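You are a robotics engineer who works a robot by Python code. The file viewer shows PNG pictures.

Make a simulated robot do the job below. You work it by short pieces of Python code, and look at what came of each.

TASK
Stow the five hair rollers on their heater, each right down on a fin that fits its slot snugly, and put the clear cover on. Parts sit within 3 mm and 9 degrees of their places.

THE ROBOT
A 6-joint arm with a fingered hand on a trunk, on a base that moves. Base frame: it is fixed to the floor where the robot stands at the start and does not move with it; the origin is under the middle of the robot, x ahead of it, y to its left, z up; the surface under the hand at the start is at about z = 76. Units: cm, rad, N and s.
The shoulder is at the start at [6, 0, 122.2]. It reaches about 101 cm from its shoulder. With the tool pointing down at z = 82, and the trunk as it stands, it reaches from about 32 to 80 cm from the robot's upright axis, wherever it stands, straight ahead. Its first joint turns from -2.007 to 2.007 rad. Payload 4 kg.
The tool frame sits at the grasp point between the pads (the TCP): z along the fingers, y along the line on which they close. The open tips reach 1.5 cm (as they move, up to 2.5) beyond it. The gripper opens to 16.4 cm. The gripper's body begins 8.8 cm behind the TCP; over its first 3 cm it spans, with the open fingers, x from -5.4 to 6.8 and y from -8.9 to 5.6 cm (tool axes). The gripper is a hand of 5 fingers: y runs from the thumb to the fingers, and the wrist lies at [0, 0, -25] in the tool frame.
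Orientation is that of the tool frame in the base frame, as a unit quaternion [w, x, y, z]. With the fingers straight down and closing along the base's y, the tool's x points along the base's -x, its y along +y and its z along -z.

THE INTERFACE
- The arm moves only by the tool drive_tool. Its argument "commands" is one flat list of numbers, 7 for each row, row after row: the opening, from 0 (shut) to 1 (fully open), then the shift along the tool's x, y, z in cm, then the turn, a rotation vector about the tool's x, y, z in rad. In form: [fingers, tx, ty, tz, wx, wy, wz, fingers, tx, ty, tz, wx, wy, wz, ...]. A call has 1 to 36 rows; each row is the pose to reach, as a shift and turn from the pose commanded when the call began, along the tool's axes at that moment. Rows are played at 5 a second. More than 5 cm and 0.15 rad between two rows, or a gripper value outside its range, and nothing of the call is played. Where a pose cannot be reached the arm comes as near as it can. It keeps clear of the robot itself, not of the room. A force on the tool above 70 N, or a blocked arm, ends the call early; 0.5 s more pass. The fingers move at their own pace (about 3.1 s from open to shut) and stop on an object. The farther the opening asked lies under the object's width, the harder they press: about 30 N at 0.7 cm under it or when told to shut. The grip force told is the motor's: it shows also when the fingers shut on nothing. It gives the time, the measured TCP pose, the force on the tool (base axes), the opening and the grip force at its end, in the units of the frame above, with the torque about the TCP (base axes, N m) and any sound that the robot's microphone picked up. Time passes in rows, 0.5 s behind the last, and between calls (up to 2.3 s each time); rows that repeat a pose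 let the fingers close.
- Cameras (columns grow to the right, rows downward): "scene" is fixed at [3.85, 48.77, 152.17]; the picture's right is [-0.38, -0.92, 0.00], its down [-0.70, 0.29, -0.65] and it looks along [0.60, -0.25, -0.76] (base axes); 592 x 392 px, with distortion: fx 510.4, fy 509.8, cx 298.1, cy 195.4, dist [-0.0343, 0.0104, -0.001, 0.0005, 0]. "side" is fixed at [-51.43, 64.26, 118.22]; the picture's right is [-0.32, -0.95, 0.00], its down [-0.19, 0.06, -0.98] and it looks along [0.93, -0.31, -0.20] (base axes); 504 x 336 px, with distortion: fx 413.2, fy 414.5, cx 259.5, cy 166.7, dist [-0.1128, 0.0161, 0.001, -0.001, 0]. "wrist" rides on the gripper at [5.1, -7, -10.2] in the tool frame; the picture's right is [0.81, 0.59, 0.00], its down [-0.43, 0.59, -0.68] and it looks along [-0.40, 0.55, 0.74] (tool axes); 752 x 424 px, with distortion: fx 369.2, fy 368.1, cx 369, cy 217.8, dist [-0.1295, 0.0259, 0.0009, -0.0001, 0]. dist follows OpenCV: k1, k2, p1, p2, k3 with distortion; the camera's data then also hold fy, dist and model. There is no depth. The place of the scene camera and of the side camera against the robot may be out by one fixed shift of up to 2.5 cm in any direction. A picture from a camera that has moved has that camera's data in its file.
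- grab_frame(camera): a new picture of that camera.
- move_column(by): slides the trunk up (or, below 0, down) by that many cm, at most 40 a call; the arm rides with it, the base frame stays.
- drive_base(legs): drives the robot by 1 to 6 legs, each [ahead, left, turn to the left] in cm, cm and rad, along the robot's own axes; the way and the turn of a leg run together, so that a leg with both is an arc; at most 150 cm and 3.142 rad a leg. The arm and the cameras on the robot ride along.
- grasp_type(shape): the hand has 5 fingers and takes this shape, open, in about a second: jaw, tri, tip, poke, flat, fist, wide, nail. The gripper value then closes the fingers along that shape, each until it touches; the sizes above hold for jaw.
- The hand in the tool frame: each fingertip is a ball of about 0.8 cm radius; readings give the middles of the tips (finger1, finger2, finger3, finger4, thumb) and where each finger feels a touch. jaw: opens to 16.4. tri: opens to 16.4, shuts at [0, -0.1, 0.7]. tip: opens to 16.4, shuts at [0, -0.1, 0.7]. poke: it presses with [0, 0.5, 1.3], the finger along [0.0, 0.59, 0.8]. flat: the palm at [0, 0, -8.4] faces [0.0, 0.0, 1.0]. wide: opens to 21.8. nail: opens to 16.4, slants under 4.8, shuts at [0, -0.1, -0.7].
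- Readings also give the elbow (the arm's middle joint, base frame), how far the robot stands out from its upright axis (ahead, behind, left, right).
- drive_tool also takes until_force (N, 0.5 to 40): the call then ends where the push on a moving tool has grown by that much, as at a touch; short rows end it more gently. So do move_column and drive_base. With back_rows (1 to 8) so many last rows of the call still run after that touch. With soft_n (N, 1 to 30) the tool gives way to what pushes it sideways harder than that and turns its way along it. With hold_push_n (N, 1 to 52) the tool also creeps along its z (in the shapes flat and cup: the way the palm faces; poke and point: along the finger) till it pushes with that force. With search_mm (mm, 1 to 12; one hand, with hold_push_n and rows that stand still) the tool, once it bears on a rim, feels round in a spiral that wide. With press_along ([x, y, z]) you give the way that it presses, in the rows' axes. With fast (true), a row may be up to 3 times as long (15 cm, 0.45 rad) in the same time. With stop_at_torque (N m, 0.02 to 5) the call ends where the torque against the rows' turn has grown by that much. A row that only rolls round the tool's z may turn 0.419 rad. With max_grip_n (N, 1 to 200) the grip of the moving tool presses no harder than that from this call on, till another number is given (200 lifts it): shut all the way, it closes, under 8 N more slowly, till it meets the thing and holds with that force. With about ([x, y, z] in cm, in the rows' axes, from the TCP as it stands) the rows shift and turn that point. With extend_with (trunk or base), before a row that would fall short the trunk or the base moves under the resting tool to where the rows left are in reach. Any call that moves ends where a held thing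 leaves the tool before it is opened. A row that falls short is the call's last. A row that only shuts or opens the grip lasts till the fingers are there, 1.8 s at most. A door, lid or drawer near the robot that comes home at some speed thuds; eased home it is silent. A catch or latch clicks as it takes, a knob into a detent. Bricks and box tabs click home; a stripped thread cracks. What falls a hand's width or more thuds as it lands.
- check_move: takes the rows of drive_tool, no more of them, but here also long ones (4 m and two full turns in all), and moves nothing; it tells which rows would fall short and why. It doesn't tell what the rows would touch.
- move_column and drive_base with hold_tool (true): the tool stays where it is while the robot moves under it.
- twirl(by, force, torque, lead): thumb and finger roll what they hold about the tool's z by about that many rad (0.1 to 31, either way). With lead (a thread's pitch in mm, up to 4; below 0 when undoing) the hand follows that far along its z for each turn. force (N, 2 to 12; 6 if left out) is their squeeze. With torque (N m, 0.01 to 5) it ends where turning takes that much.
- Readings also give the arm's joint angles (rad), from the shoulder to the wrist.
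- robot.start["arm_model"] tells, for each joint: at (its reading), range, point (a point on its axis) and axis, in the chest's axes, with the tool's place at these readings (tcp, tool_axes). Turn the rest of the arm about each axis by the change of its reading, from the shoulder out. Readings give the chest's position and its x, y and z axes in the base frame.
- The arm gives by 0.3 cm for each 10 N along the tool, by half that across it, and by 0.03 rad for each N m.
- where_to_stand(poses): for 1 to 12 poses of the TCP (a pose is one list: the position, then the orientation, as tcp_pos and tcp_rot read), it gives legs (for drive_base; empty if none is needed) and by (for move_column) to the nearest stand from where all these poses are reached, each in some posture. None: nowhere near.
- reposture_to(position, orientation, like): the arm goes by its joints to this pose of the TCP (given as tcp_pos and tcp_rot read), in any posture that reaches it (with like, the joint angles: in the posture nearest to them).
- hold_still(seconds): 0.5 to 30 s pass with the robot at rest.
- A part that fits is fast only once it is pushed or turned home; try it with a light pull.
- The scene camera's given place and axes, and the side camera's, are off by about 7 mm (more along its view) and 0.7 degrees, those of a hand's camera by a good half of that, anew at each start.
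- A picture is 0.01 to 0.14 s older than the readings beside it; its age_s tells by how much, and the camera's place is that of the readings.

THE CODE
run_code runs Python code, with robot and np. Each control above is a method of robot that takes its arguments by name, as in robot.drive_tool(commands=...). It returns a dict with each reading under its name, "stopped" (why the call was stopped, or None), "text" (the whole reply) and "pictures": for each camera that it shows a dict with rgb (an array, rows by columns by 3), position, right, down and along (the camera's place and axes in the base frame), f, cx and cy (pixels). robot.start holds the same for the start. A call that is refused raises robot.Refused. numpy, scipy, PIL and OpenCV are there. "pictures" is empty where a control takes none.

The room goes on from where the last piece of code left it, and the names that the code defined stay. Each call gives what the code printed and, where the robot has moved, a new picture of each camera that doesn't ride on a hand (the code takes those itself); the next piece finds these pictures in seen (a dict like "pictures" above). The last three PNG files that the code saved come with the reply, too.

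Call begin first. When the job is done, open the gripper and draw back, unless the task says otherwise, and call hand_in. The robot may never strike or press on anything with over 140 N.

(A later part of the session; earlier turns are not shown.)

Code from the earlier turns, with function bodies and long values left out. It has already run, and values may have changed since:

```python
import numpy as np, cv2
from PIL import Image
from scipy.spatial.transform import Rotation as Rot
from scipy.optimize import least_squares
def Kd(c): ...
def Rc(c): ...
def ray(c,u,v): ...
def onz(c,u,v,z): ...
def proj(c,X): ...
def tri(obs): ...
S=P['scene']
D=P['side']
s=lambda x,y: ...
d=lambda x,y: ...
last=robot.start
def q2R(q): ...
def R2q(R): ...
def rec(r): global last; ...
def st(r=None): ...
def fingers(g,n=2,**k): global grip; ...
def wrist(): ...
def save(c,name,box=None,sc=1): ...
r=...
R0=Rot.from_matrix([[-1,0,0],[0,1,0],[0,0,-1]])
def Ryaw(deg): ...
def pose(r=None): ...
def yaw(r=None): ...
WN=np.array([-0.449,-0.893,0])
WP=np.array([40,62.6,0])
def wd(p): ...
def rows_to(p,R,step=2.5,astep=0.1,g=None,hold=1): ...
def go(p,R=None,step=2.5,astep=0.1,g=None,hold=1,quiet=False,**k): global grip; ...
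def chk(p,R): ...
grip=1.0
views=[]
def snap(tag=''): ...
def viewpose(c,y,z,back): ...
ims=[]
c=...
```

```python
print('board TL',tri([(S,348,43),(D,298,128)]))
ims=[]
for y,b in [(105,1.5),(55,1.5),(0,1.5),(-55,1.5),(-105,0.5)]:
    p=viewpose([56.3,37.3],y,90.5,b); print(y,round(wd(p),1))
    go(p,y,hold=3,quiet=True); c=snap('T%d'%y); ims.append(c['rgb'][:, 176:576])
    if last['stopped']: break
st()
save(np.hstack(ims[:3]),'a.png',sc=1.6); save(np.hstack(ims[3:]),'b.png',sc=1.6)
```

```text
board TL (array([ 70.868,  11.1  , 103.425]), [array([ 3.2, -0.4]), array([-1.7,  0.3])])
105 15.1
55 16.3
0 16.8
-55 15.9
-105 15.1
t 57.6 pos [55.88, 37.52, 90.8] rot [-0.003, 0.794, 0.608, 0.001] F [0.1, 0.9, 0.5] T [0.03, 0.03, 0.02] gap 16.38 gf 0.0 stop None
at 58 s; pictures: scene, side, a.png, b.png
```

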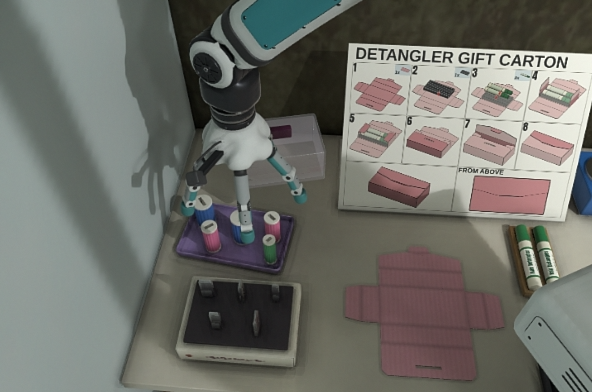

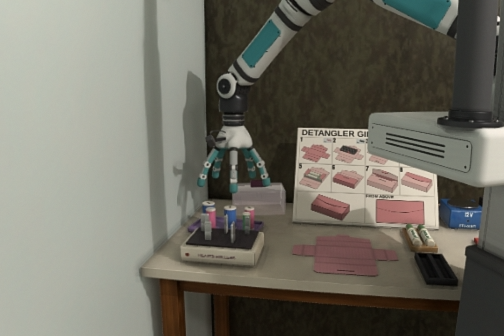

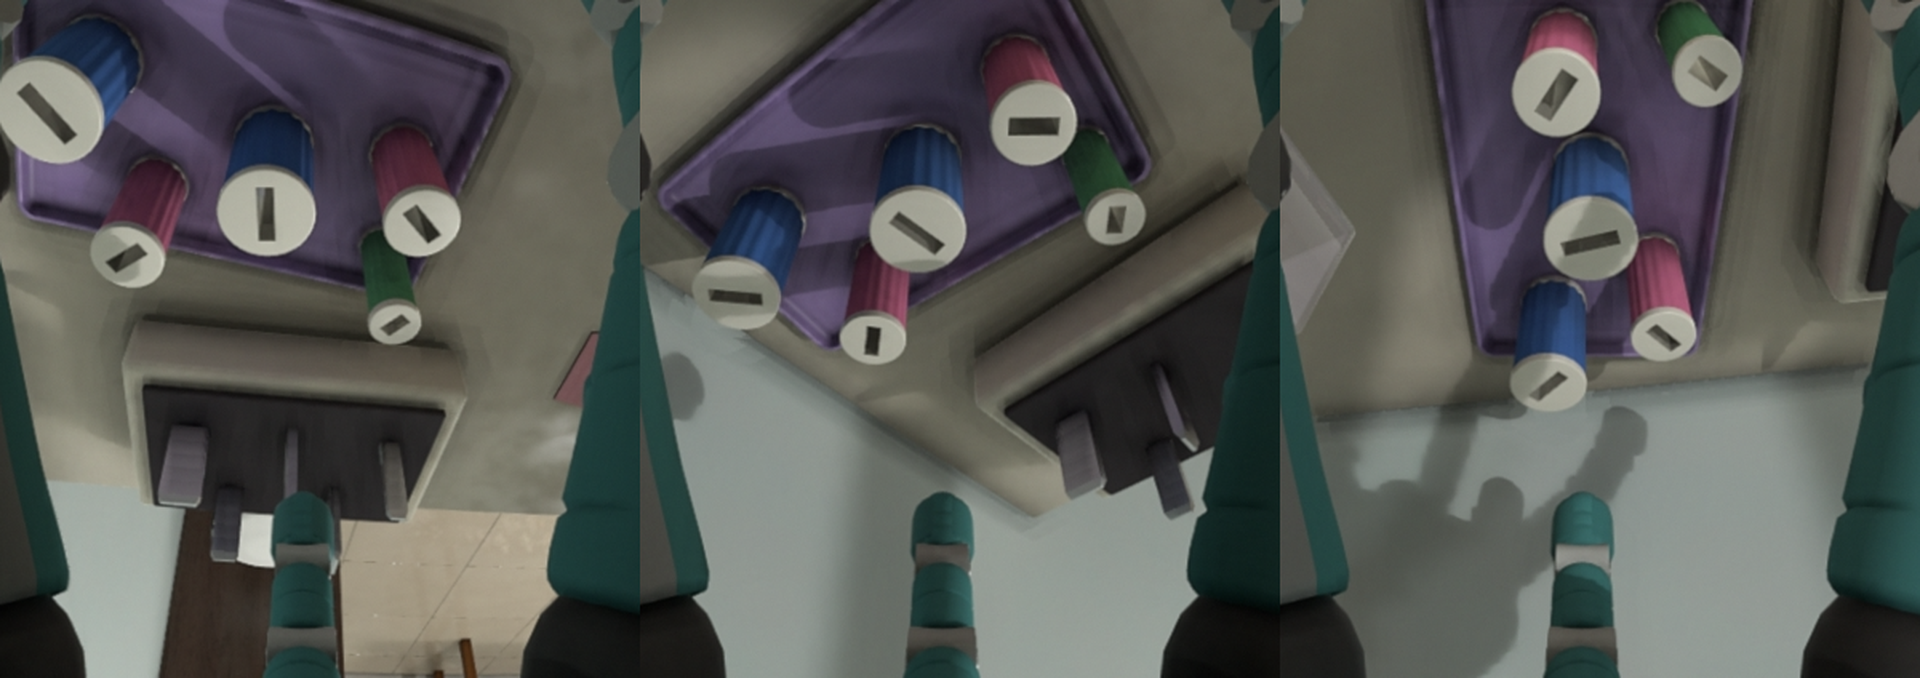

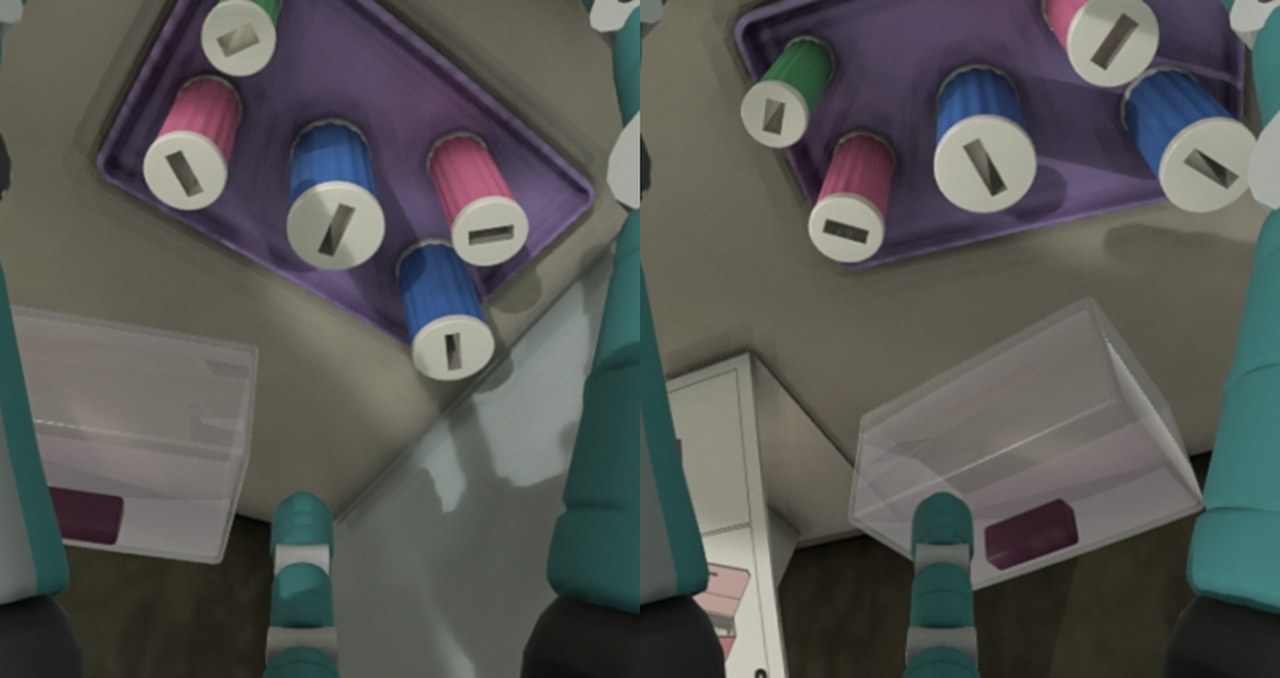

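```python
from scipy import ndimage as ndi
def slots(c):
    im=c['rgb'].astype(float); g=im.mean(2); sat=im.max(2)-im.min(2)
    out=[]
    m=(g>128)&(sat<32)&(im[...,0]-im[...,2]>3)
    lab,n=ndi.label(m)
    for i in range(1,n+1):
        a=lab==i
        if not 150<a.sum()<6000: continue
        f=ndi.binary_fill_holes(a); h=f&~a
        if h.sum()<25: continue
        l2,n2=ndi.label(h); j=1+np.argmax(ndi.sum(h,l2,range(1,n2+1))); h=l2==j
        ys,xs=np.nonzero(h); yf,xf=np.nonzero(f)
        if np.hypot(xs.mean()-xf.mean(),ys.mean()-yf.mean())>5: continue
        out.append((xs.mean(),ys.mean(),h.sum(),f.sum()))
    return out
init={'B1':[62.8,42.2],'B2':[57.06,37.2],'P1':[57.3,42.7],'P2':[54.75,32.3],'G':[50.8,34.4]}
obs=[]
for i,c in enumerate(views):
    for u,v,a,b in slots(c):
        X=onz(c,u,v,83.5)
        n=min(init,key=lambda k:np.hypot(*(X[:2]-init[k])))
        if np.hypot(*(X[:2]-init[n]))<2: obs.append((i,n,u,v))
print(len(obs))
mount=np.zeros(6)
def cam(c,m=None,e=None):
    m=mount if m is None else m
    p,R=c['tcp']; Rm=R.as_matrix()
    Ccam=Rc(c); pos=np.array(c['position'],float)+Rm@m[:3]
    Cc=Rm@Rot.from_rotvec(m[3:]).as_matrix()@Rm.T@Ccam
    if e is not None:
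        Re=Rot.from_rotvec(e[3:]).as_matrix(); pos=p+Re@(pos-p)+e[:3]; Cc=Re@Cc
    o=dict(c); o['position']=pos; o['right'],o['down'],o['along']=Cc.T
    return o
names=list(init)
def res(x):
    m=x[:6]; X={n:np.r_[x[7+2*k:9+2*k],x[6]] for k,n in enumerate(names)}
    r=[proj(cam(views[i],m),X[n])[0]-[u,v] for i,n,u,v in obs]
    return np.r_[np.ravel(r),m[:3]/0.4,m[3:]/0.007]
x0=np.r_[np.zeros(6),83.5,np.ravel([init[n] for n in names])]
o=least_squares(res,x0,loss='soft_l1'); print(o.x)
rr=res(o.x)[:-6].reshape(-1,2)
for ob,r_ in zip(obs,rr): print(views[ob[0]]['tag'],ob[1],r_.round(1),end='; ')
print(); print(np.sqrt(np.diag(np.linalg.inv(o.jac.T@o.jac))))
```

```text
33
[ 0.094  0.039  0.043 -0.004 -0.    -0.009 82.779 62.592 43.332 56.836 38.369 57.002 43.843 54.581 33.444 50.485 35.534]
 G [0.3 0.7];  P2 [0.4 0.6];  B2 [0.2 0.5];  P1 [0.5 0.1];  B1 [0.7 0.1];  G [-0.8  1.1];  B2 [-1.9  0.3];  P1 [-0.2  0. ]; H-55 P2 [ 1.  -1.7]; H-55 B2 [ 0.6 -1.6]; H-110 G [-0.1 -0.2]; H-110 B2 [-0.7  0.1]; H-110 P2 [-0.3 -0.5]; T105 B1 [ 0.3 -0.1]; T105 B2 [ 0.4 -1. ]; T105 P2 [ 1.2 -0.7]; T105 P1 [ 0.6 -1. ]; T105 G [ 0.3 -1. ]; T55 P2 [0.5 0.7]; T55 B2 [0.2 0.5]; T55 G [0.2 0.4]; T55 P1 [0.3 0.6]; T0 G [-1.3  0.2]; T0 P2 [-0.8  0.6]; T0 P1 [-0.1  0.3]; T-55 G [-0.3 -0.5]; T-55 P2 [-0.8  1.2]; T-55 P1 [-0.   0.8]; T-55 B1 [0.1 0.7]; T-105 P1 [-0.2 -0.4]; T-105 G [-0.5 -0.9]; T-105 B2 [ 0.2 -0.3]; T-105 P2 [-0.4 -0.9]; 
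[0.059 0.064 0.401 0.003 0.003 0.002 0.413 0.053 0.055 0.035 0.033 0.035 0.039 0.033 0.035 0.033 0.029]
at 58 s; pictures: none, as the robot has not moved
```

```python
mount=o.x[:6].copy(); ZT=o.x[6]
RP={n:o.x[7+2*k:9+2*k].copy() for k,n in enumerate(names)}
HV=[i for i,c in enumerate(views) if c['tag'].startswith('H')]
# hand-picked middles of the fin tops (pixels in the 1.6x strips)
def pk(i,x,y,col): return (cam(views[HV[i]]),176+(x-640*col+.5)/1.6-.5,(y+.5)/1.6-.5)
fp={'f1':[pk(0,297,402,0),pk(1,1100,340,1),pk(2,1803,184,2),pk(3,146,345,0),pk(4,720,201,1)],
'f2':[pk(0,270,297,0),pk(1,970,281,1),pk(2,1641,250,2),pk(3,246,258,0),pk(4,893,215,1)],
'f3':[pk(0,238,143,0),pk(1,820,216,1),pk(2,1500,310,2),pk(3,380,152,0),pk(4,1062,236,1)],
'f4':[pk(0,428,346,0),pk(1,1149,194,1),pk(2,1661,56,2),pk(3,294,386,0),pk(4,798,333,1)],
'f5':[pk(0,426,199,0),pk(1,970,98,1),pk(2,1463,155,2),pk(3,426,302,0),pk(4,963,352,1)]}
FP={}
for n in fp: X,e=tri(fp[n]); FP[n]=X; print(n,X,e)
def enh(a,gm=0.6): return (255*(a/255.)**gm*1.25).clip(0,255).astype(np.uint8)
def crop(c,u,v,h,sc):
    M=np.array([[sc,0,h*sc-u*sc],[0,sc,h*sc-v*sc]],float)
    return cv2.warpAffine(c['rgb'],M,(int(2*h*sc),int(2*h*sc)),flags=cv2.INTER_CUBIC)
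rows=[]
for n in FP:
    row=[]
    for i in HV:
        c=cam(views[i]); u,v=proj(c,FP[n]-[0,0,1.8])[0]; row.append(enh(crop(c,u,v,45,4)))
    rows.append(np.hstack(row))
save(np.vstack(rows[:3]),'a.png'); save(np.vstack(rows[3:]),'b.png')
def rect(c,ctr,z,h=2.0,n=240,ang=0):
    t=np.linspace(-h,h,n); gx,gy=np.meshgrid(t,-t); ca,sa=np.cos(ang),np.sin(ang)
    X=np.c_[ctr[0]+(ca*gx-sa*gy).ravel(),ctr[1]+(sa*gx+ca*gy).ravel(),np.full(n*n,z)]
    uv=proj(c,X).astype(np.float32)
    return cv2.remap(c['rgb'],uv[:,0].reshape(n,n),uv[:,1].reshape(n,n),cv2.INTER_CUBIC)
TV=[i for i,c in enumerate(views) if c['tag'].startswith('T')]
save(np.vstack([np.hstack([rect(cam(views[i]),RP[n],ZT) for i in TV]) for n in names]),'c.png')
```

```text
f1 [45.47  47.507 85.283] [array([-2.5,  1.7]), array([ 1.5, -2.1]), array([-3.8, -0.4]), array([-1. ,  0.6]), array([-0.8,  0. ])]
f2 [43.088 42.879 85.149] [array([-1.5,  0.4]), array([ 1.9, -1.2]), array([-3.2,  0.5]), array([-1.6,  0.8]), array([-0.3, -0.6])]
f3 [40.584 38.241 85.134] [array([-1.5,  2.8]), array([-0.2, -2.7]), array([-3.2,  0.4]), array([-2.6,  0.6]), array([-0.2, -0.9])]
f4 [39.873 47.952 85.16 ] [array([-1.1,  0.8]), array([-0.2, -0.9]), array([-3.2, -1.6]), array([-2.4,  0.7]), array([0.7, 0.2])]
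f5 [37.052 42.661 85.224] [array([0.4, 0. ]), array([ 0.4, -2.4]), array([-2.2,  1.2]), array([-3.8,  1.8]), array([ 1.4, -1.1])]
at 58 s; pictures: a.png, b.png, c.png
```

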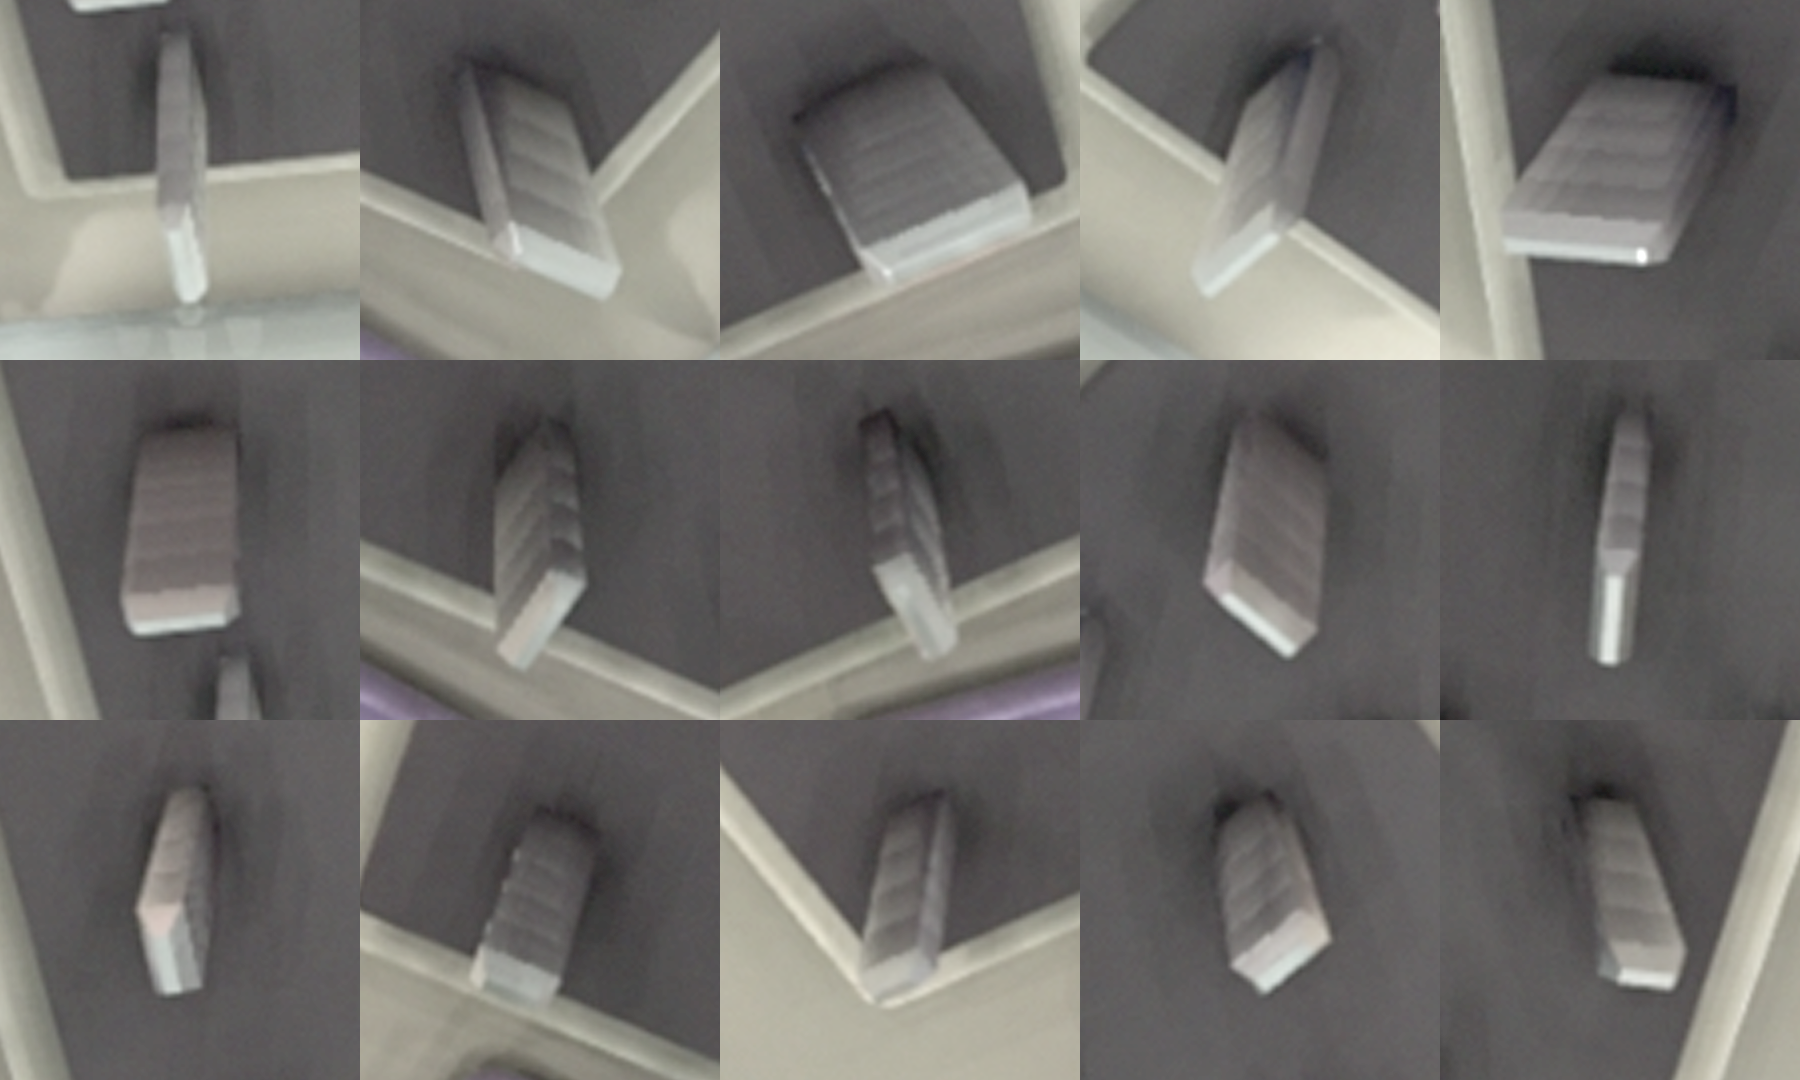

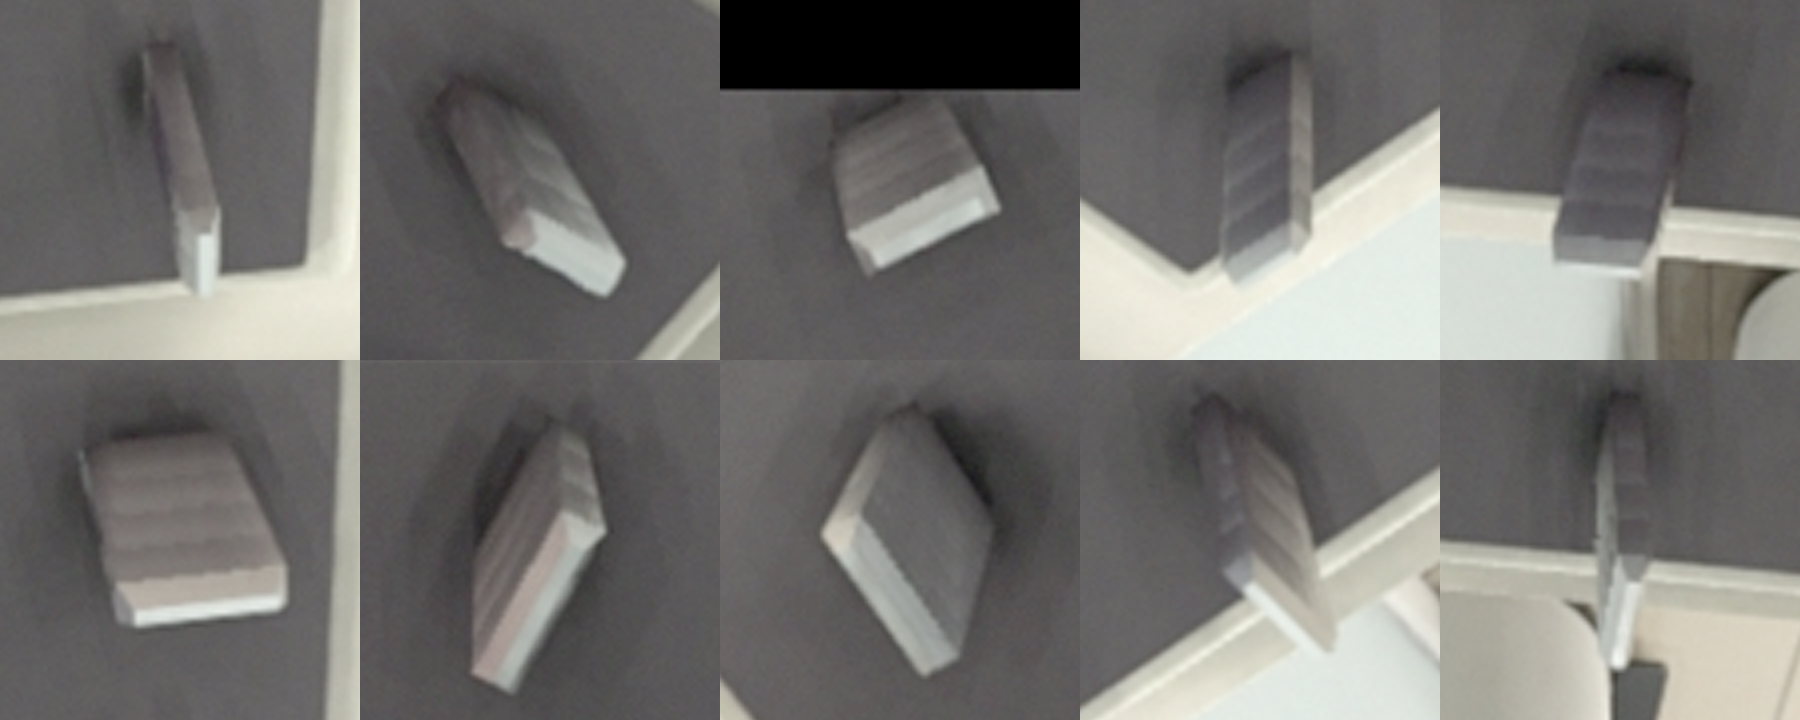

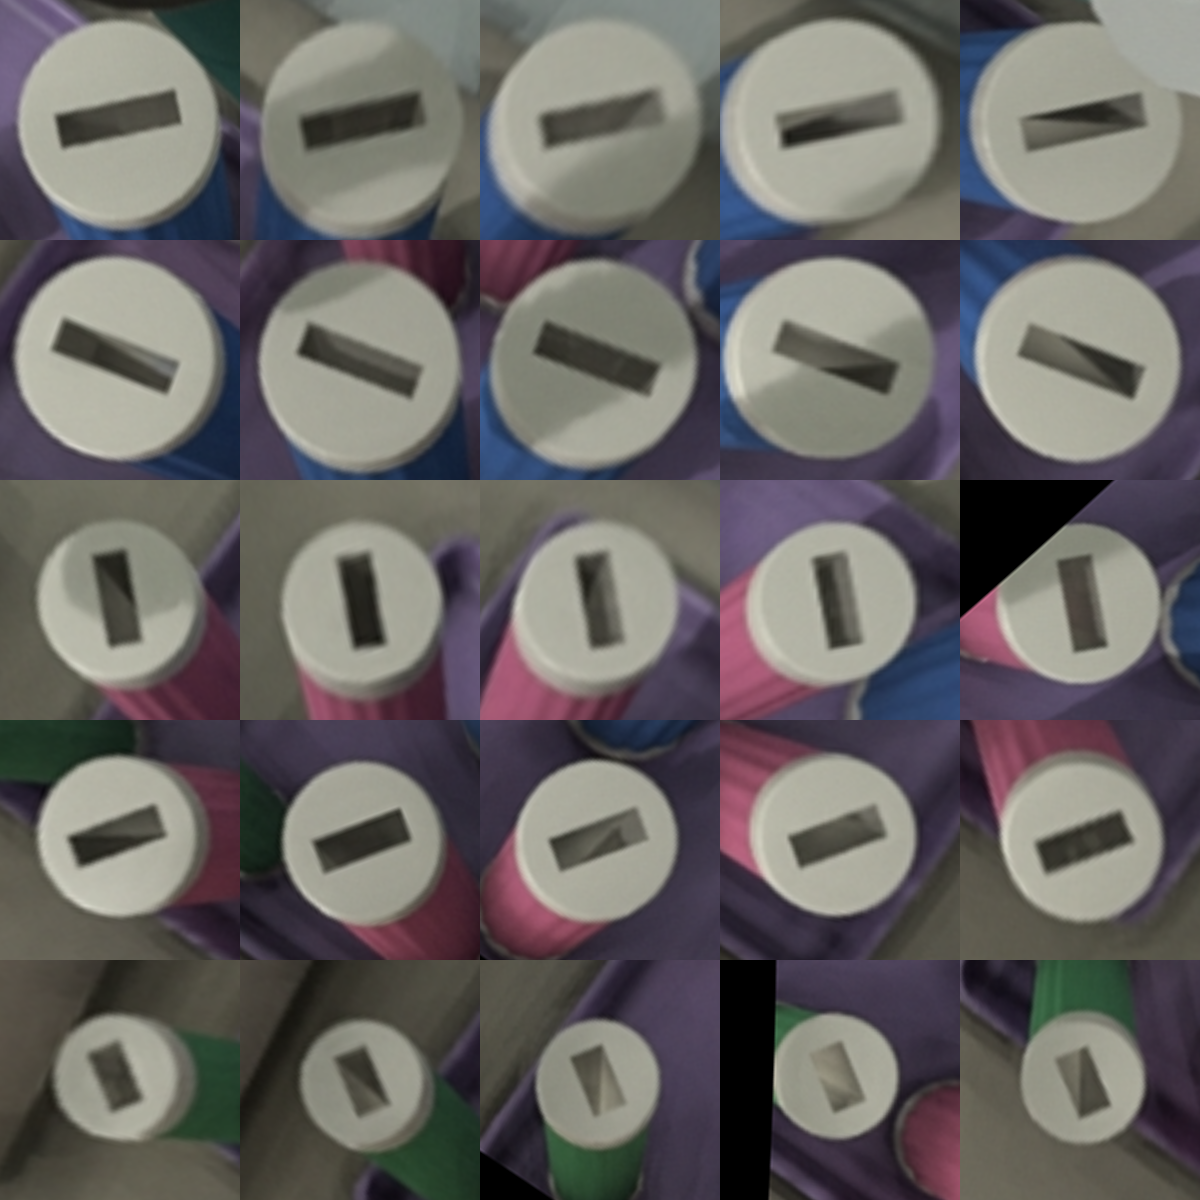

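```python
def gray(c):
    if 'gs' not in c: c['gs']=ndi.gaussian_filter(np.sqrt(c['rgb'].astype(float)/255),(0.6,0.6,0))
    return c['gs']
def samp(img,uv): return np.stack([ndi.map_coordinates(img[...,k],[uv[...,1],uv[...,0]],order=1,mode='nearest') for k in range(3)],-1)
def edge_meas(c,A,B,rng=2.5,pol=0,n=8,lo=.15):
    # offset (px) of the strongest edge along the normal, for the whole segment A-B in 2 halves
    out=[]
    for t0,t1 in [(lo,.5),(.5,1-lo)]:
        t=np.linspace(t0,t1,n); X=A+(B-A)*t[:,None]; uv=proj(c,X)
        if uv.min()<4 or uv[:,0].max()>747 or uv[:,1].max()>419: continue
        d=uv[-1]-uv[0]
        if np.linalg.norm(d)<0.8: continue
        d/=np.linalg.norm(d); nn=np.array([-d[1],d[0]])
        s=np.arange(-rng-.5,rng+.51,.1); pr=samp(gray(c),uv[:,None,:]+s[None,:,None]*nn).mean(0)
        gr=(pr[10:]-pr[:-10]); s=s[5:-5]
        gm=np.linalg.norm(gr,axis=1) if pol==0 else pol*gr.sum(1)/1.732
        j=np.argmax(gm)
        if j==0 or j==len(s)-1 or gm[j]<0.015: continue
        wgt=np.clip(gm-0.7*gm[j],0,None)*(abs(s-s[j])<1.2); s0=(wgt*s).sum()/wgt.sum()
        tm=(t0+t1)/2; out.append((tm,proj(c,A+(B-A)*tm)[0]+s0*nn,nn,gm[j]))
    return out
def rect3(x,y,th,L,W,z):
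    a=np.array([np.cos(th),np.sin(th),0]); b=np.array([-a[1],a[0],0]); o=np.array([x,y,z])
    return np.array([o+a*L/2*i+b*W/2*j for i,j in [(1,1),(-1,1),(-1,-1),(1,-1)]])
def fin_pts(x,y,th,L,sh):
    T,ch,h,zt,zb=sh
    return np.vstack([rect3(x,y,th,L-2*ch,T-2*ch,zt),rect3(x,y,th,L,T,zt-h),rect3(x,y,th,L,T,zb)])
FF=[(0,1,2,3)]+[(i+4,(i+1)%4+4,(i+1)%4,i) for i in range(4)]+[(i+8,(i+1)%4+8,(i+1)%4+4,i+4) for i in range(4)]
def vis_edges(V,c):
    E=set()
    for f in FF:
        n=np.cross(V[f[1]]-V[f[0]],V[f[2]]-V[f[1]]); n/=np.linalg.norm(n); v=c['position']-V[list(f)].mean(0)
        if n@v/np.linalg.norm(v)>0.02:
            for k in range(4):
                e=tuple(sorted((f[k],f[(k+1)%4])))
                if e[0]<8: E.add(e)
    return sorted(E)
M={'mount':mount.copy(),'ZT':np.array([ZT]),'SW':np.array([.58]),'sh':np.array([.46,.12,.35,85.25,80.3]),
 'plate':np.array([40.8,44.4,np.radians(62.2),15.6,10.6,80.3])}
for n,th,L in zip(names,[12,-21,100,20,111],[2.1,2.1,1.6,1.6,1.1]): M[n]=np.r_[RP[n],np.radians(th),L]
for n,th,L in zip(FP,[62,-28,62,62,-28],[1.95,1.45,.95,1.45,1.95]): M[n]=np.r_[FP[n][:2],np.radians(th),L]
for i in range(len(views)): M['e%d'%i]=np.zeros(6)
print(tri([pk(0,155,30,0),pk(1,756,185,1),pk(2,1496,305,2),(cam(views[1]),595/2,208/2)]))
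print(tri([pk(1,1260,137,1),pk(3,268,392,0),pk(4,714,303,1),pk(0,470,349,0)]))
print(tri([pk(2,1335,103,2),pk(3,542,203,0),pk(4,1058,333,1),(cam(views[1]),862/2,173/2)]))
print(tri([pk(0,247,372,0),pk(3,85,262,0),pk(4,681,58,1)]))
```

```text
(array([41.775, 34.912, 80.524]), [array([-0.9,  1.1]), array([ 0.7, -4. ]), array([-1. ,  0.3]), array([-2.1,  1.6])])
(array([39.627, 53.156, 80.878]), [array([ 0.2, -2.6]), array([-2.9,  0.6]), array([2. , 0.9]), array([-0.6,  0.3])])
(array([32.512, 39.674, 80.537]), [array([-4.4, -0.5]), array([-0.9,  0.1]), array([-1.3, -0.9]), array([-1.4,  0.4])])
(array([48.899, 48.369, 80.623]), [array([ 0. , -1.4]), array([-1.7,  1.4]), array([0.8, 0.4])])
at 58 s; pictures: none, as the robot has not moved
```

```python
M['plate']=np.array([40.7,44.0,np.radians(62.1),15.25,10.45,80.6]); M['sh'][4]=80.6
def segs(M,i,c,what):
    S_=[]
    if 'slot' in what:
        for n in names:
            V=rect3(*M[n],M['SW'][0],M['ZT'][0])
            for k in range(4): S_.append(((n,k),V[k],V[(k+1)%4]))
    if 'plate' in what:
        V=rect3(*M['plate'])
        for k in range(4):
            for j in range(3):
                a,b=V[k],V[(k+1)%4]; S_.append((('plate',k,j),a+(b-a)*j/3,a+(b-a)*(j+1)/3))
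    if 'fin' in what:
        for n in FP:
            V=fin_pts(*M[n],M['sh'])
            for e in ALLE: S_.append(((n,e),V[e[0]],V[e[1]]))
    return {k:(a,b) for k,a,b in S_}
ALLE=sorted({tuple(sorted((f[k],f[(k+1)%4]))) for f in FF for k in range(4)})
def inwin(uv): return 205<uv[0]<515 and 6<uv[1]<300
def measure(M,idx,rng,what):
    out={}
    for i in idx:
        c=cam(views[i],M['mount'],M['e%d'%i]); gray(views[i]); c['gs']=views[i]['gs']; sg=segs(M,i,c,what); L=[]
        vis={n:vis_edges(fin_pts(*M[n],M['sh']),c) for n in FP}
        for k,(A,B) in sg.items():
            if not inwin(proj(c,(A+B)/2)[0]): continue
            if k[0] in FP:
                if k[1] not in vis[k[0]] or np.linalg.norm(A-c['position'])>24: continue
                ms=edge_meas(c,A,B,min(rng,1.8))
            elif k[0]=='plate':
                # far edges only, where the plate's side is hidden
                nrm=np.cross(B-A,[0,0,1])
                if nrm@(c['position']-A)>0: continue
                ms=edge_meas(c,A,B,rng,pol=-1)
            else: ms=edge_meas(c,A,B,rng,pol=-1,lo=.2)
            L+=[(k,*m) for m in ms]
        out[i]=L
    return out
def fit(M,meas,keys,what):
    sz=[len(M[k]) for k in keys]; x0=np.concatenate([M[k] for k in keys])
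    def un(x):
        N=dict(M); j=0
        for k,s_ in zip(keys,sz): N[k]=x[j:j+s_]; j+=s_
        return N
    pre={i:(np.array([m[1] for m in L]),np.array([m[2] for m in L]),np.array([m[3] for m in L]),np.array([min(1,m[4]/.08) for m in L])) for i,L in meas.items() if L}
    def f(x):
        N=un(x); r=[]; sg=segs(N,0,None,what)
        for i in pre:
            c=cam(views[i],N['mount'],N['e%d'%i]); t,uv,nn,wt=pre[i]
            A=np.array([sg[m[0]][0] for m in meas[i]]);B=np.array([sg[m[0]][1] for m in meas[i]])
            e=((proj(c,A+(B-A)*t[:,None])-uv)*nn).sum(1)/.5
            r.append(wt*np.sign(e)*np.sqrt(np.log1p(e*e))); r.append(N['e%d'%i]/[.03,.03,.03,.002,.002,.002])
        r.append(N['mount']/[.4,.4,.1,.007,.007,.007])
        return np.concatenate(r)
    o=least_squares(f,x0,x_scale='jac',max_nfev=15); return un(o.x),np.sqrt((o.fun**2).mean())
what=['slot','plate','fin']; idx=list(range(len(views)))
keys=['mount','ZT','SW','plate']+names+['e%d'%i for i in idx]
for rng in [4,2.5]:
    M,e=fit(M,measure(M,idx,rng,what[:2]),keys,what[:2]); print(e)
keys+=['sh']+list(FP)
for rng in [2,1.8,1.5,1.5]:
    M,e=fit(M,measure(M,idx,rng,what),keys,what); M['sh']=M['sh'].copy(); M['sh'][4]=M['plate'][5]; print(e)
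for k,v in M.items(): print(k,v,np.degrees(v[2]).round(1) if k in names or k in FP or k=='plate' else '')
def overlay_fins(M,idx,fins,sc=4,h=45):
    rows=[]
    for n in fins:
        row=[]; V=fin_pts(*M[n],M['sh'])
        for i in idx:
            c=cam(views[i],M['mount'],M['e%d'%i]); u,v=proj(c,V.mean(0)-[0,0,.3])[0]; im=enh(crop(c,u,v,h,sc)).copy()
            uv=(proj(c,V)-[u,v]+h)*sc
            for a,b in vis_edges(V,c): cv2.line(im,tuple((uv[a]*16).astype(int)),tuple((uv[b]*16).astype(int)),(255,0,0),1,cv2.LINE_AA,4)
            row.append(im)
        rows.append(np.hstack(row))
    return np.vstack(rows)
save(overlay_fins(M,HV,['f1','f2','f3']),'a.png');save(overlay_fins(M,HV,['f4','f5']),'b.png')
```

```text
0.3950631695020762
0.7648823848730004
0.8626507329215088
0.8543910100396015
0.7407835121288963
0.740485992844445
mount [ 0.074  0.041 -0.008 -0.004  0.005 -0.007] 
ZT [82.726] 
SW [0.075] 
sh [ 0.46   0.12   0.35  85.25  80.609] 
plate [40.703 43.995  1.094 15.226  9.625 80.609] 62.7
B1 [62.311 43.332 -0.219 -9.562] -12.5
B2 [56.991 38.332 -0.511 13.25 ] -29.3
P1 [56.988 44.168  1.759 27.392] 100.8
P2 [54.64  33.6    0.39  -8.611] 22.3
G [50.503 35.634  1.848  8.298] 105.9
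f1 [45.47  47.507  1.082  1.95 ] 62.0
f2 [43.088 42.88  -0.489  1.449] -28.0
f3 [40.584 38.241  1.082  0.95 ] 62.0
f4 [39.873 47.952  1.082  1.45 ] 62.0
f5 [37.052 42.66  -0.489  1.95 ] -28.0
e0 [-0.004 -0.003 -0.006 -0.001  0.001  0.   ] 
e1 [-0.003  0.001 -0.004 -0.     0.001  0.   ] 
e2 [ 0. -0.  0. -0. -0. -0.] 
e3 [ 0.004  0.009  0.005  0.    -0.001  0.001] 
e4 [ 0.001 -0.005  0.006 -0.    -0.    -0.   ] 
e5 [ 0.001  0.    -0.     0.    -0.    -0.   ] 
e6 [ 0.  0. -0.  0. -0. -0.] 
e7 [-0.002 -0.     0.001  0.     0.     0.   ] 
e8 [ 0.007  0.002 -0.003  0.    -0.    -0.   ] 
e9 [ 0.003 -0.003  0.001 -0.    -0.    -0.   ] 
e10 [-0.005  0.001 -0.     0.     0.     0.   ] 
e11 [-0.002 -0.003  0.    -0.     0.    -0.   ]
at 58 s; pictures: a.png, b.png
```

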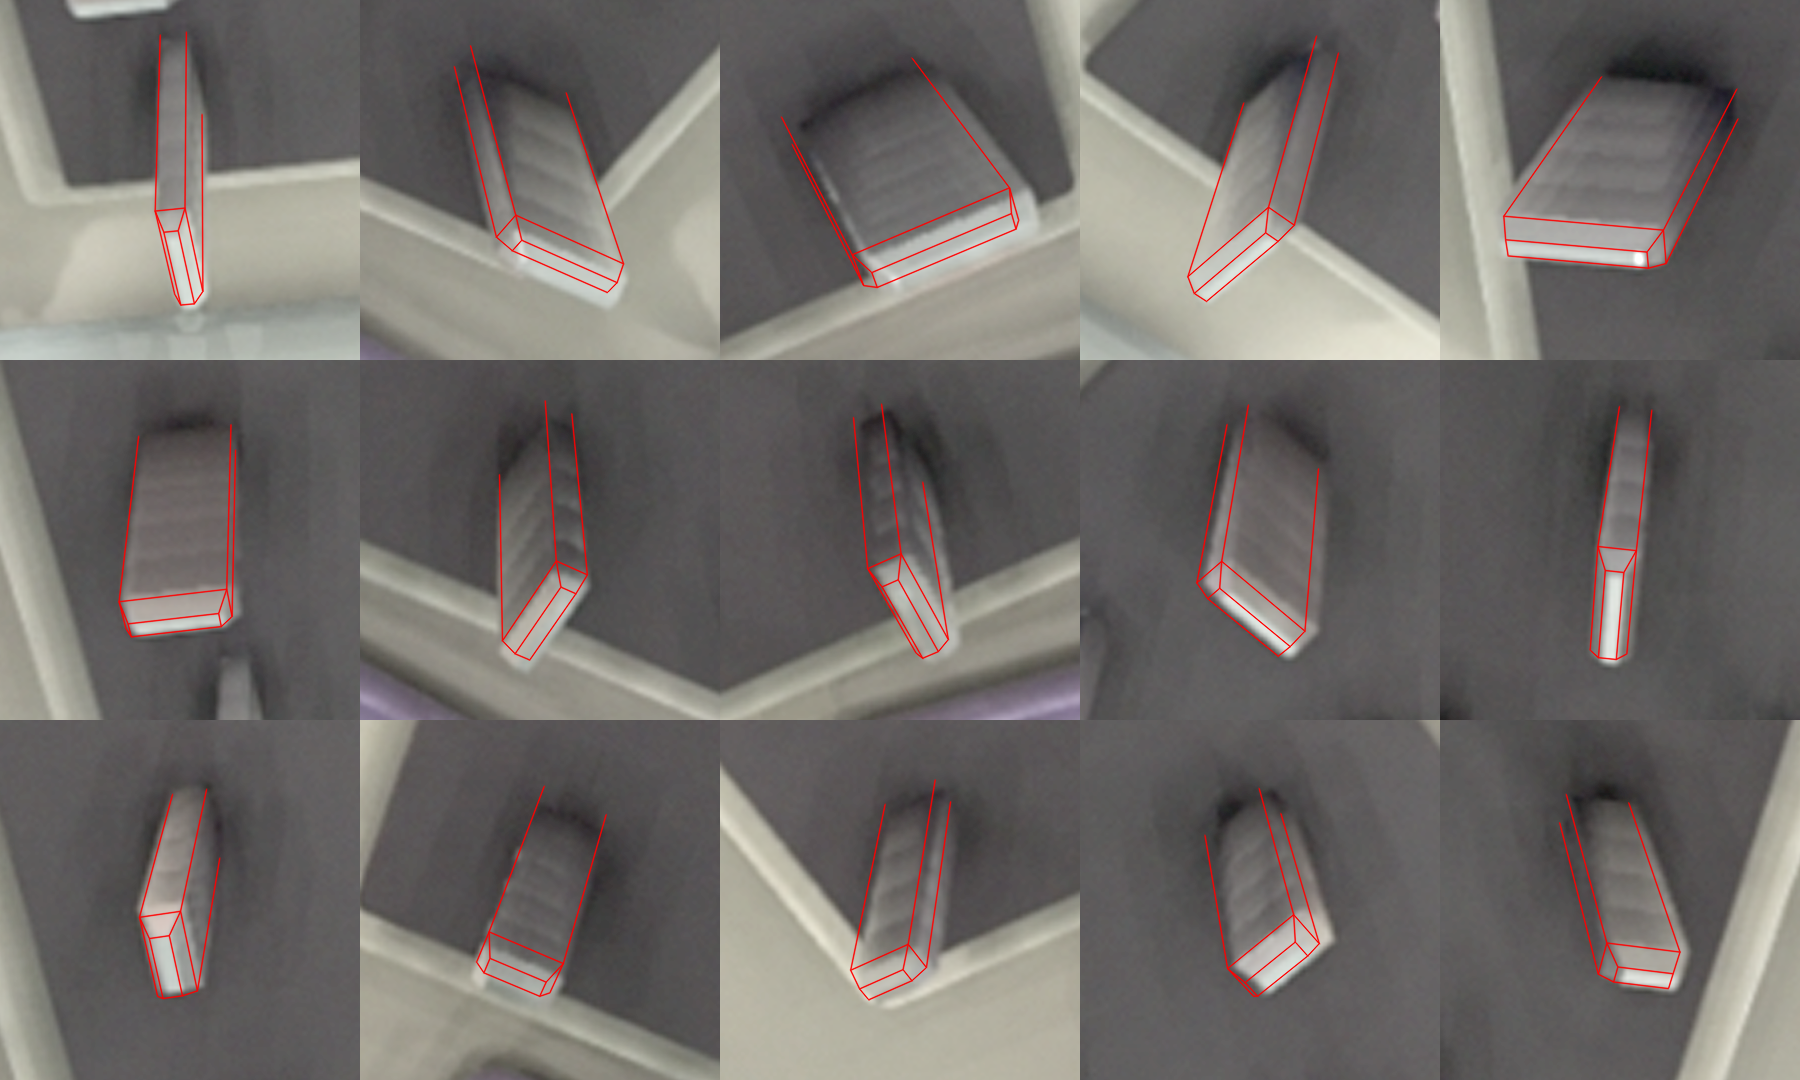

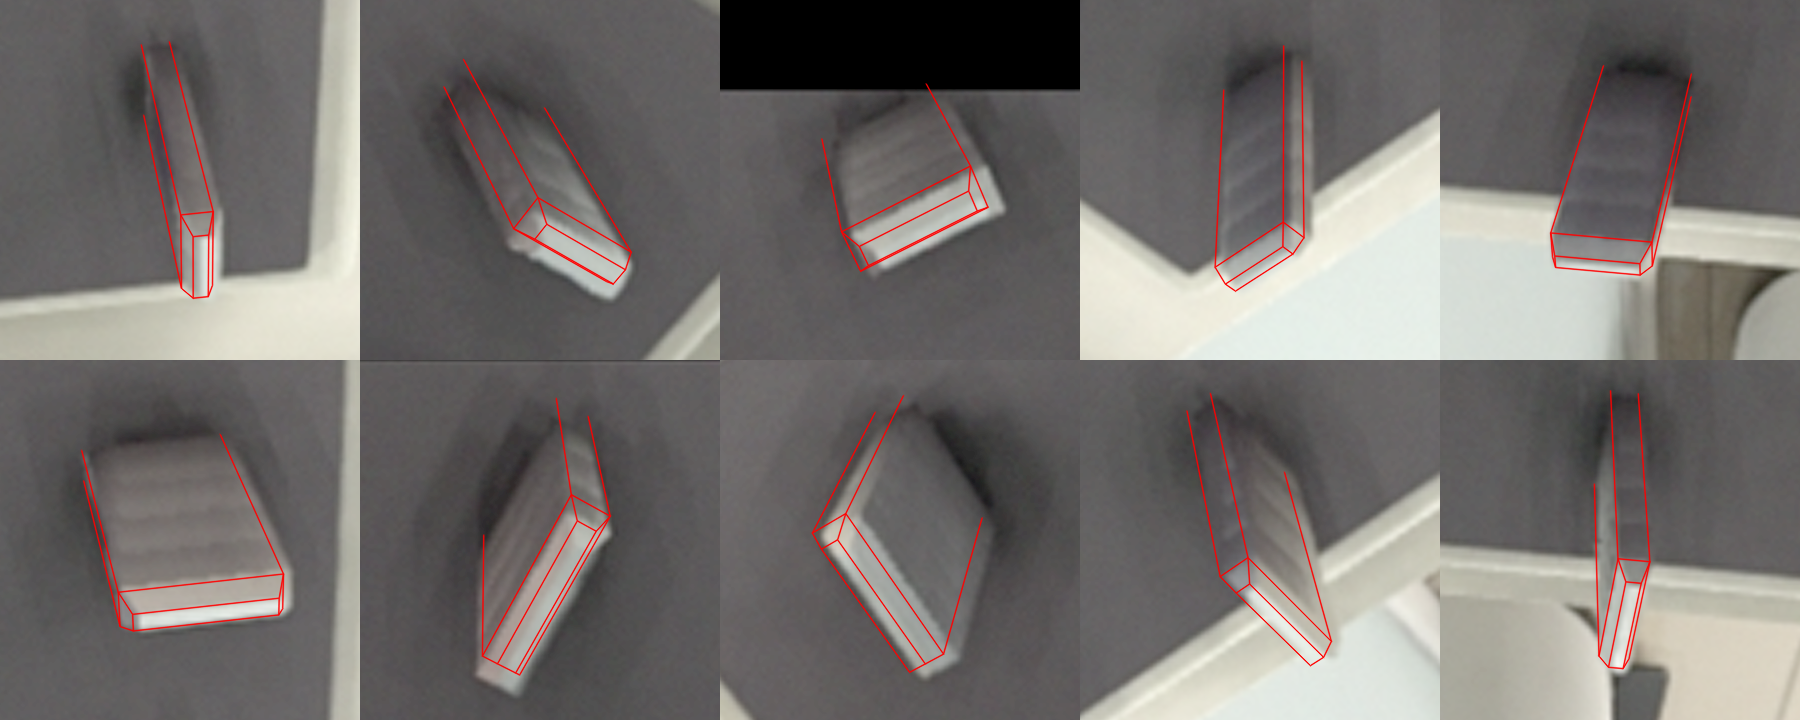

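```python
def reset():
    M={'mount':mount.copy(),'ZT':np.array([ZT]),'SW':np.array([.58]),'sh':np.array([.46,.12,.35,85.25,80.6]),'plate':np.array([40.7,44.0,np.radians(62.1),15.25,10.45,80.6])}
    for n,th,L in zip(names,[12,-21,100,20,111],[2.1,2.1,1.6,1.6,1.1]): M[n]=np.r_[RP[n],np.radians(th),L]
    for n,th,L in zip(FP,[62,-28,62,62,-28],[1.95,1.45,.95,1.45,1.95]): M[n]=np.r_[FP[n][:2],np.radians(th),L]
    for i in range(len(views)): M['e%d'%i]=np.zeros(6)
    return M
def measure(M,idx,rng,what):
    out={}
    for i in idx:
        gray(views[i]); c=cam(views[i],M['mount'],M['e%d'%i]); sg=segs(M,i,c,what); L=[]
        vis={n:vis_edges(fin_pts(*M[n],M['sh']),c) for n in FP}
        for k,(A,B) in sg.items():
            if not inwin(proj(c,(A+B)/2)[0]): continue
            if k[0] in FP:
                if k[1] not in vis[k[0]] or np.linalg.norm(A-c['position'])>24: continue
                ms=edge_meas(c,A,B,min(rng,1.8))
            elif k[0]=='plate':
                nrm=np.cross(B-A,[0,0,1])
                if nrm@(c['position']-A)>0: continue
                ms=edge_meas(c,A,B,rng,pol=1)
            else: ms=edge_meas(c,A,B,rng,pol=1,lo=.2)
            L+=[(k,*m) for m in ms]
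        out[i]=L
    return out
def fit(M,meas,keys,what,sig=.6):
    sz=[len(M[k]) for k in keys]; x0=np.concatenate([M[k] for k in keys])
    def un(x):
        N=dict(M); j=0
        for k,s_ in zip(keys,sz): N[k]=x[j:j+s_].copy(); j+=s_
        return N
    pre={i:(np.array([m[1] for m in L]),np.array([m[2] for m in L]),np.array([m[3] for m in L]),np.array([min(1,m[4]/.08) for m in L])) for i,L in meas.items() if L}
    def f(x):
        N=un(x); r=[];q=[]; sg=segs(N,0,None,what)
        for i in pre:
            c=cam(views[i],N['mount'],N['e%d'%i]); t,uv,nn,wt=pre[i]
            A=np.array([sg[m[0]][0] for m in meas[i]]);B=np.array([sg[m[0]][1] for m in meas[i]])
            r.append(wt*((proj(c,A+(B-A)*t[:,None])-uv)*nn).sum(1)); q.append(N['e%d'%i]/[.05,.05,.05,.002,.002,.002])
        q.append(N['mount']/[.4,.4,.03,.007,.007,.007]); q.append((x-x0)/1.0)
        return np.concatenate(r),np.concatenate(q)
    x=x0.copy(); r,q=f(x); J=np.array([(np.r_[f(x+1e-5*e)]-np.r_[r,q])/1e-5 for e in np.eye(len(x))]).T
    for it in range(8):
        r,q=f(x); s_=max(sig,2.5*0.6**it); wv=np.r_[1/sig/np.sqrt(1+(r/s_)**2),np.ones(len(q))]
        x=x-np.linalg.lstsq(J*wv[:,None],np.r_[r,q]*wv,rcond=None)[0]
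    return un(x),np.median(abs(f(x)[0]))
M=reset()
keys=['mount','ZT','SW','plate']+names+['e%d'%i for i in idx]
for rng in [4,4,2.5]:
    M,e=fit(M,measure(M,idx,rng,what[:2]),keys,what[:2]); print(e)
keys+=['sh']+list(FP)
for rng in [2,1.8,1.5,1.5,1.5]:
    M,e=fit(M,measure(M,idx,rng,what),keys,what); M['sh'][4]=M['plate'][5]; print(e)
for k,v in M.items(): print(k,v,np.degrees(v[2]).round(1) if k in names or k in FP or k=='plate' else '')
save(overlay_fins(M,HV,['f1','f2','f3']),'a.png');save(overlay_fins(M,HV,['f4','f5']),'b.png')
```

```text
0.10041510036647269
0.10232589364436169
0.100636340993776
0.11659124129179807
0.11505294686372801
0.11171969463761397
0.11195382784825306
0.1115900398557859
mount [ 0.028  0.016 -0.    -0.001  0.004 -0.011] 
ZT [82.67] 
SW [0.562] 
sh [ 0.512  0.152  0.411 85.289 80.564] 
plate [40.759 44.084  1.089 15.514 10.52  80.564] 62.4
B1 [62.654 43.336  0.211  2.054] 12.1
B2 [56.819 38.367 -0.356  2.059] -20.4
P1 [57.012 43.835  1.75   1.559] 100.3
P2 [54.589 33.414  0.359  1.561] 20.6
G [50.459 35.495  1.955  1.069] 112.0
f1 [45.509 47.553  1.094  2.016] 62.7
f2 [43.064 42.87  -0.476  1.509] -27.3
f3 [40.609 38.18   1.089  1.016] 62.4
f4 [39.852 47.937  1.096  1.504] 62.8
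f5 [37.073 42.625 -0.484  2.021] -27.7
e0 [-0.01   0.043  0.023  0.001 -0.     0.001] 
e1 [ 0.08   0.01  -0.008 -0.    -0.001 -0.   ] 
e2 [ 0.057  0.036 -0.012  0.     0.     0.   ] 
e3 [-0.132  0.062 -0.027  0.001  0.002 -0.001] 
e4 [-0.06  -0.05  -0.02  -0.001  0.001  0.001] 
e5 [ 0.05   0.017  0.021  0.001 -0.001 -0.   ] 
e6 [-0.025 -0.026 -0.022 -0.001 -0.    -0.   ] 
e7 [ 0.043 -0.088  0.009 -0.001 -0.     0.001] 
e8 [-0.042 -0.006  0.013 -0.     0.001  0.   ] 
e9 [ 0.013  0.006 -0.002 -0.     0.     0.   ] 
e10 [ 0.031 -0.022  0.034 -0.    -0.     0.   ] 
e11 [-0.005  0.018 -0.009  0.     0.    -0.001]
at 58 s; pictures: a.png, b.png
```

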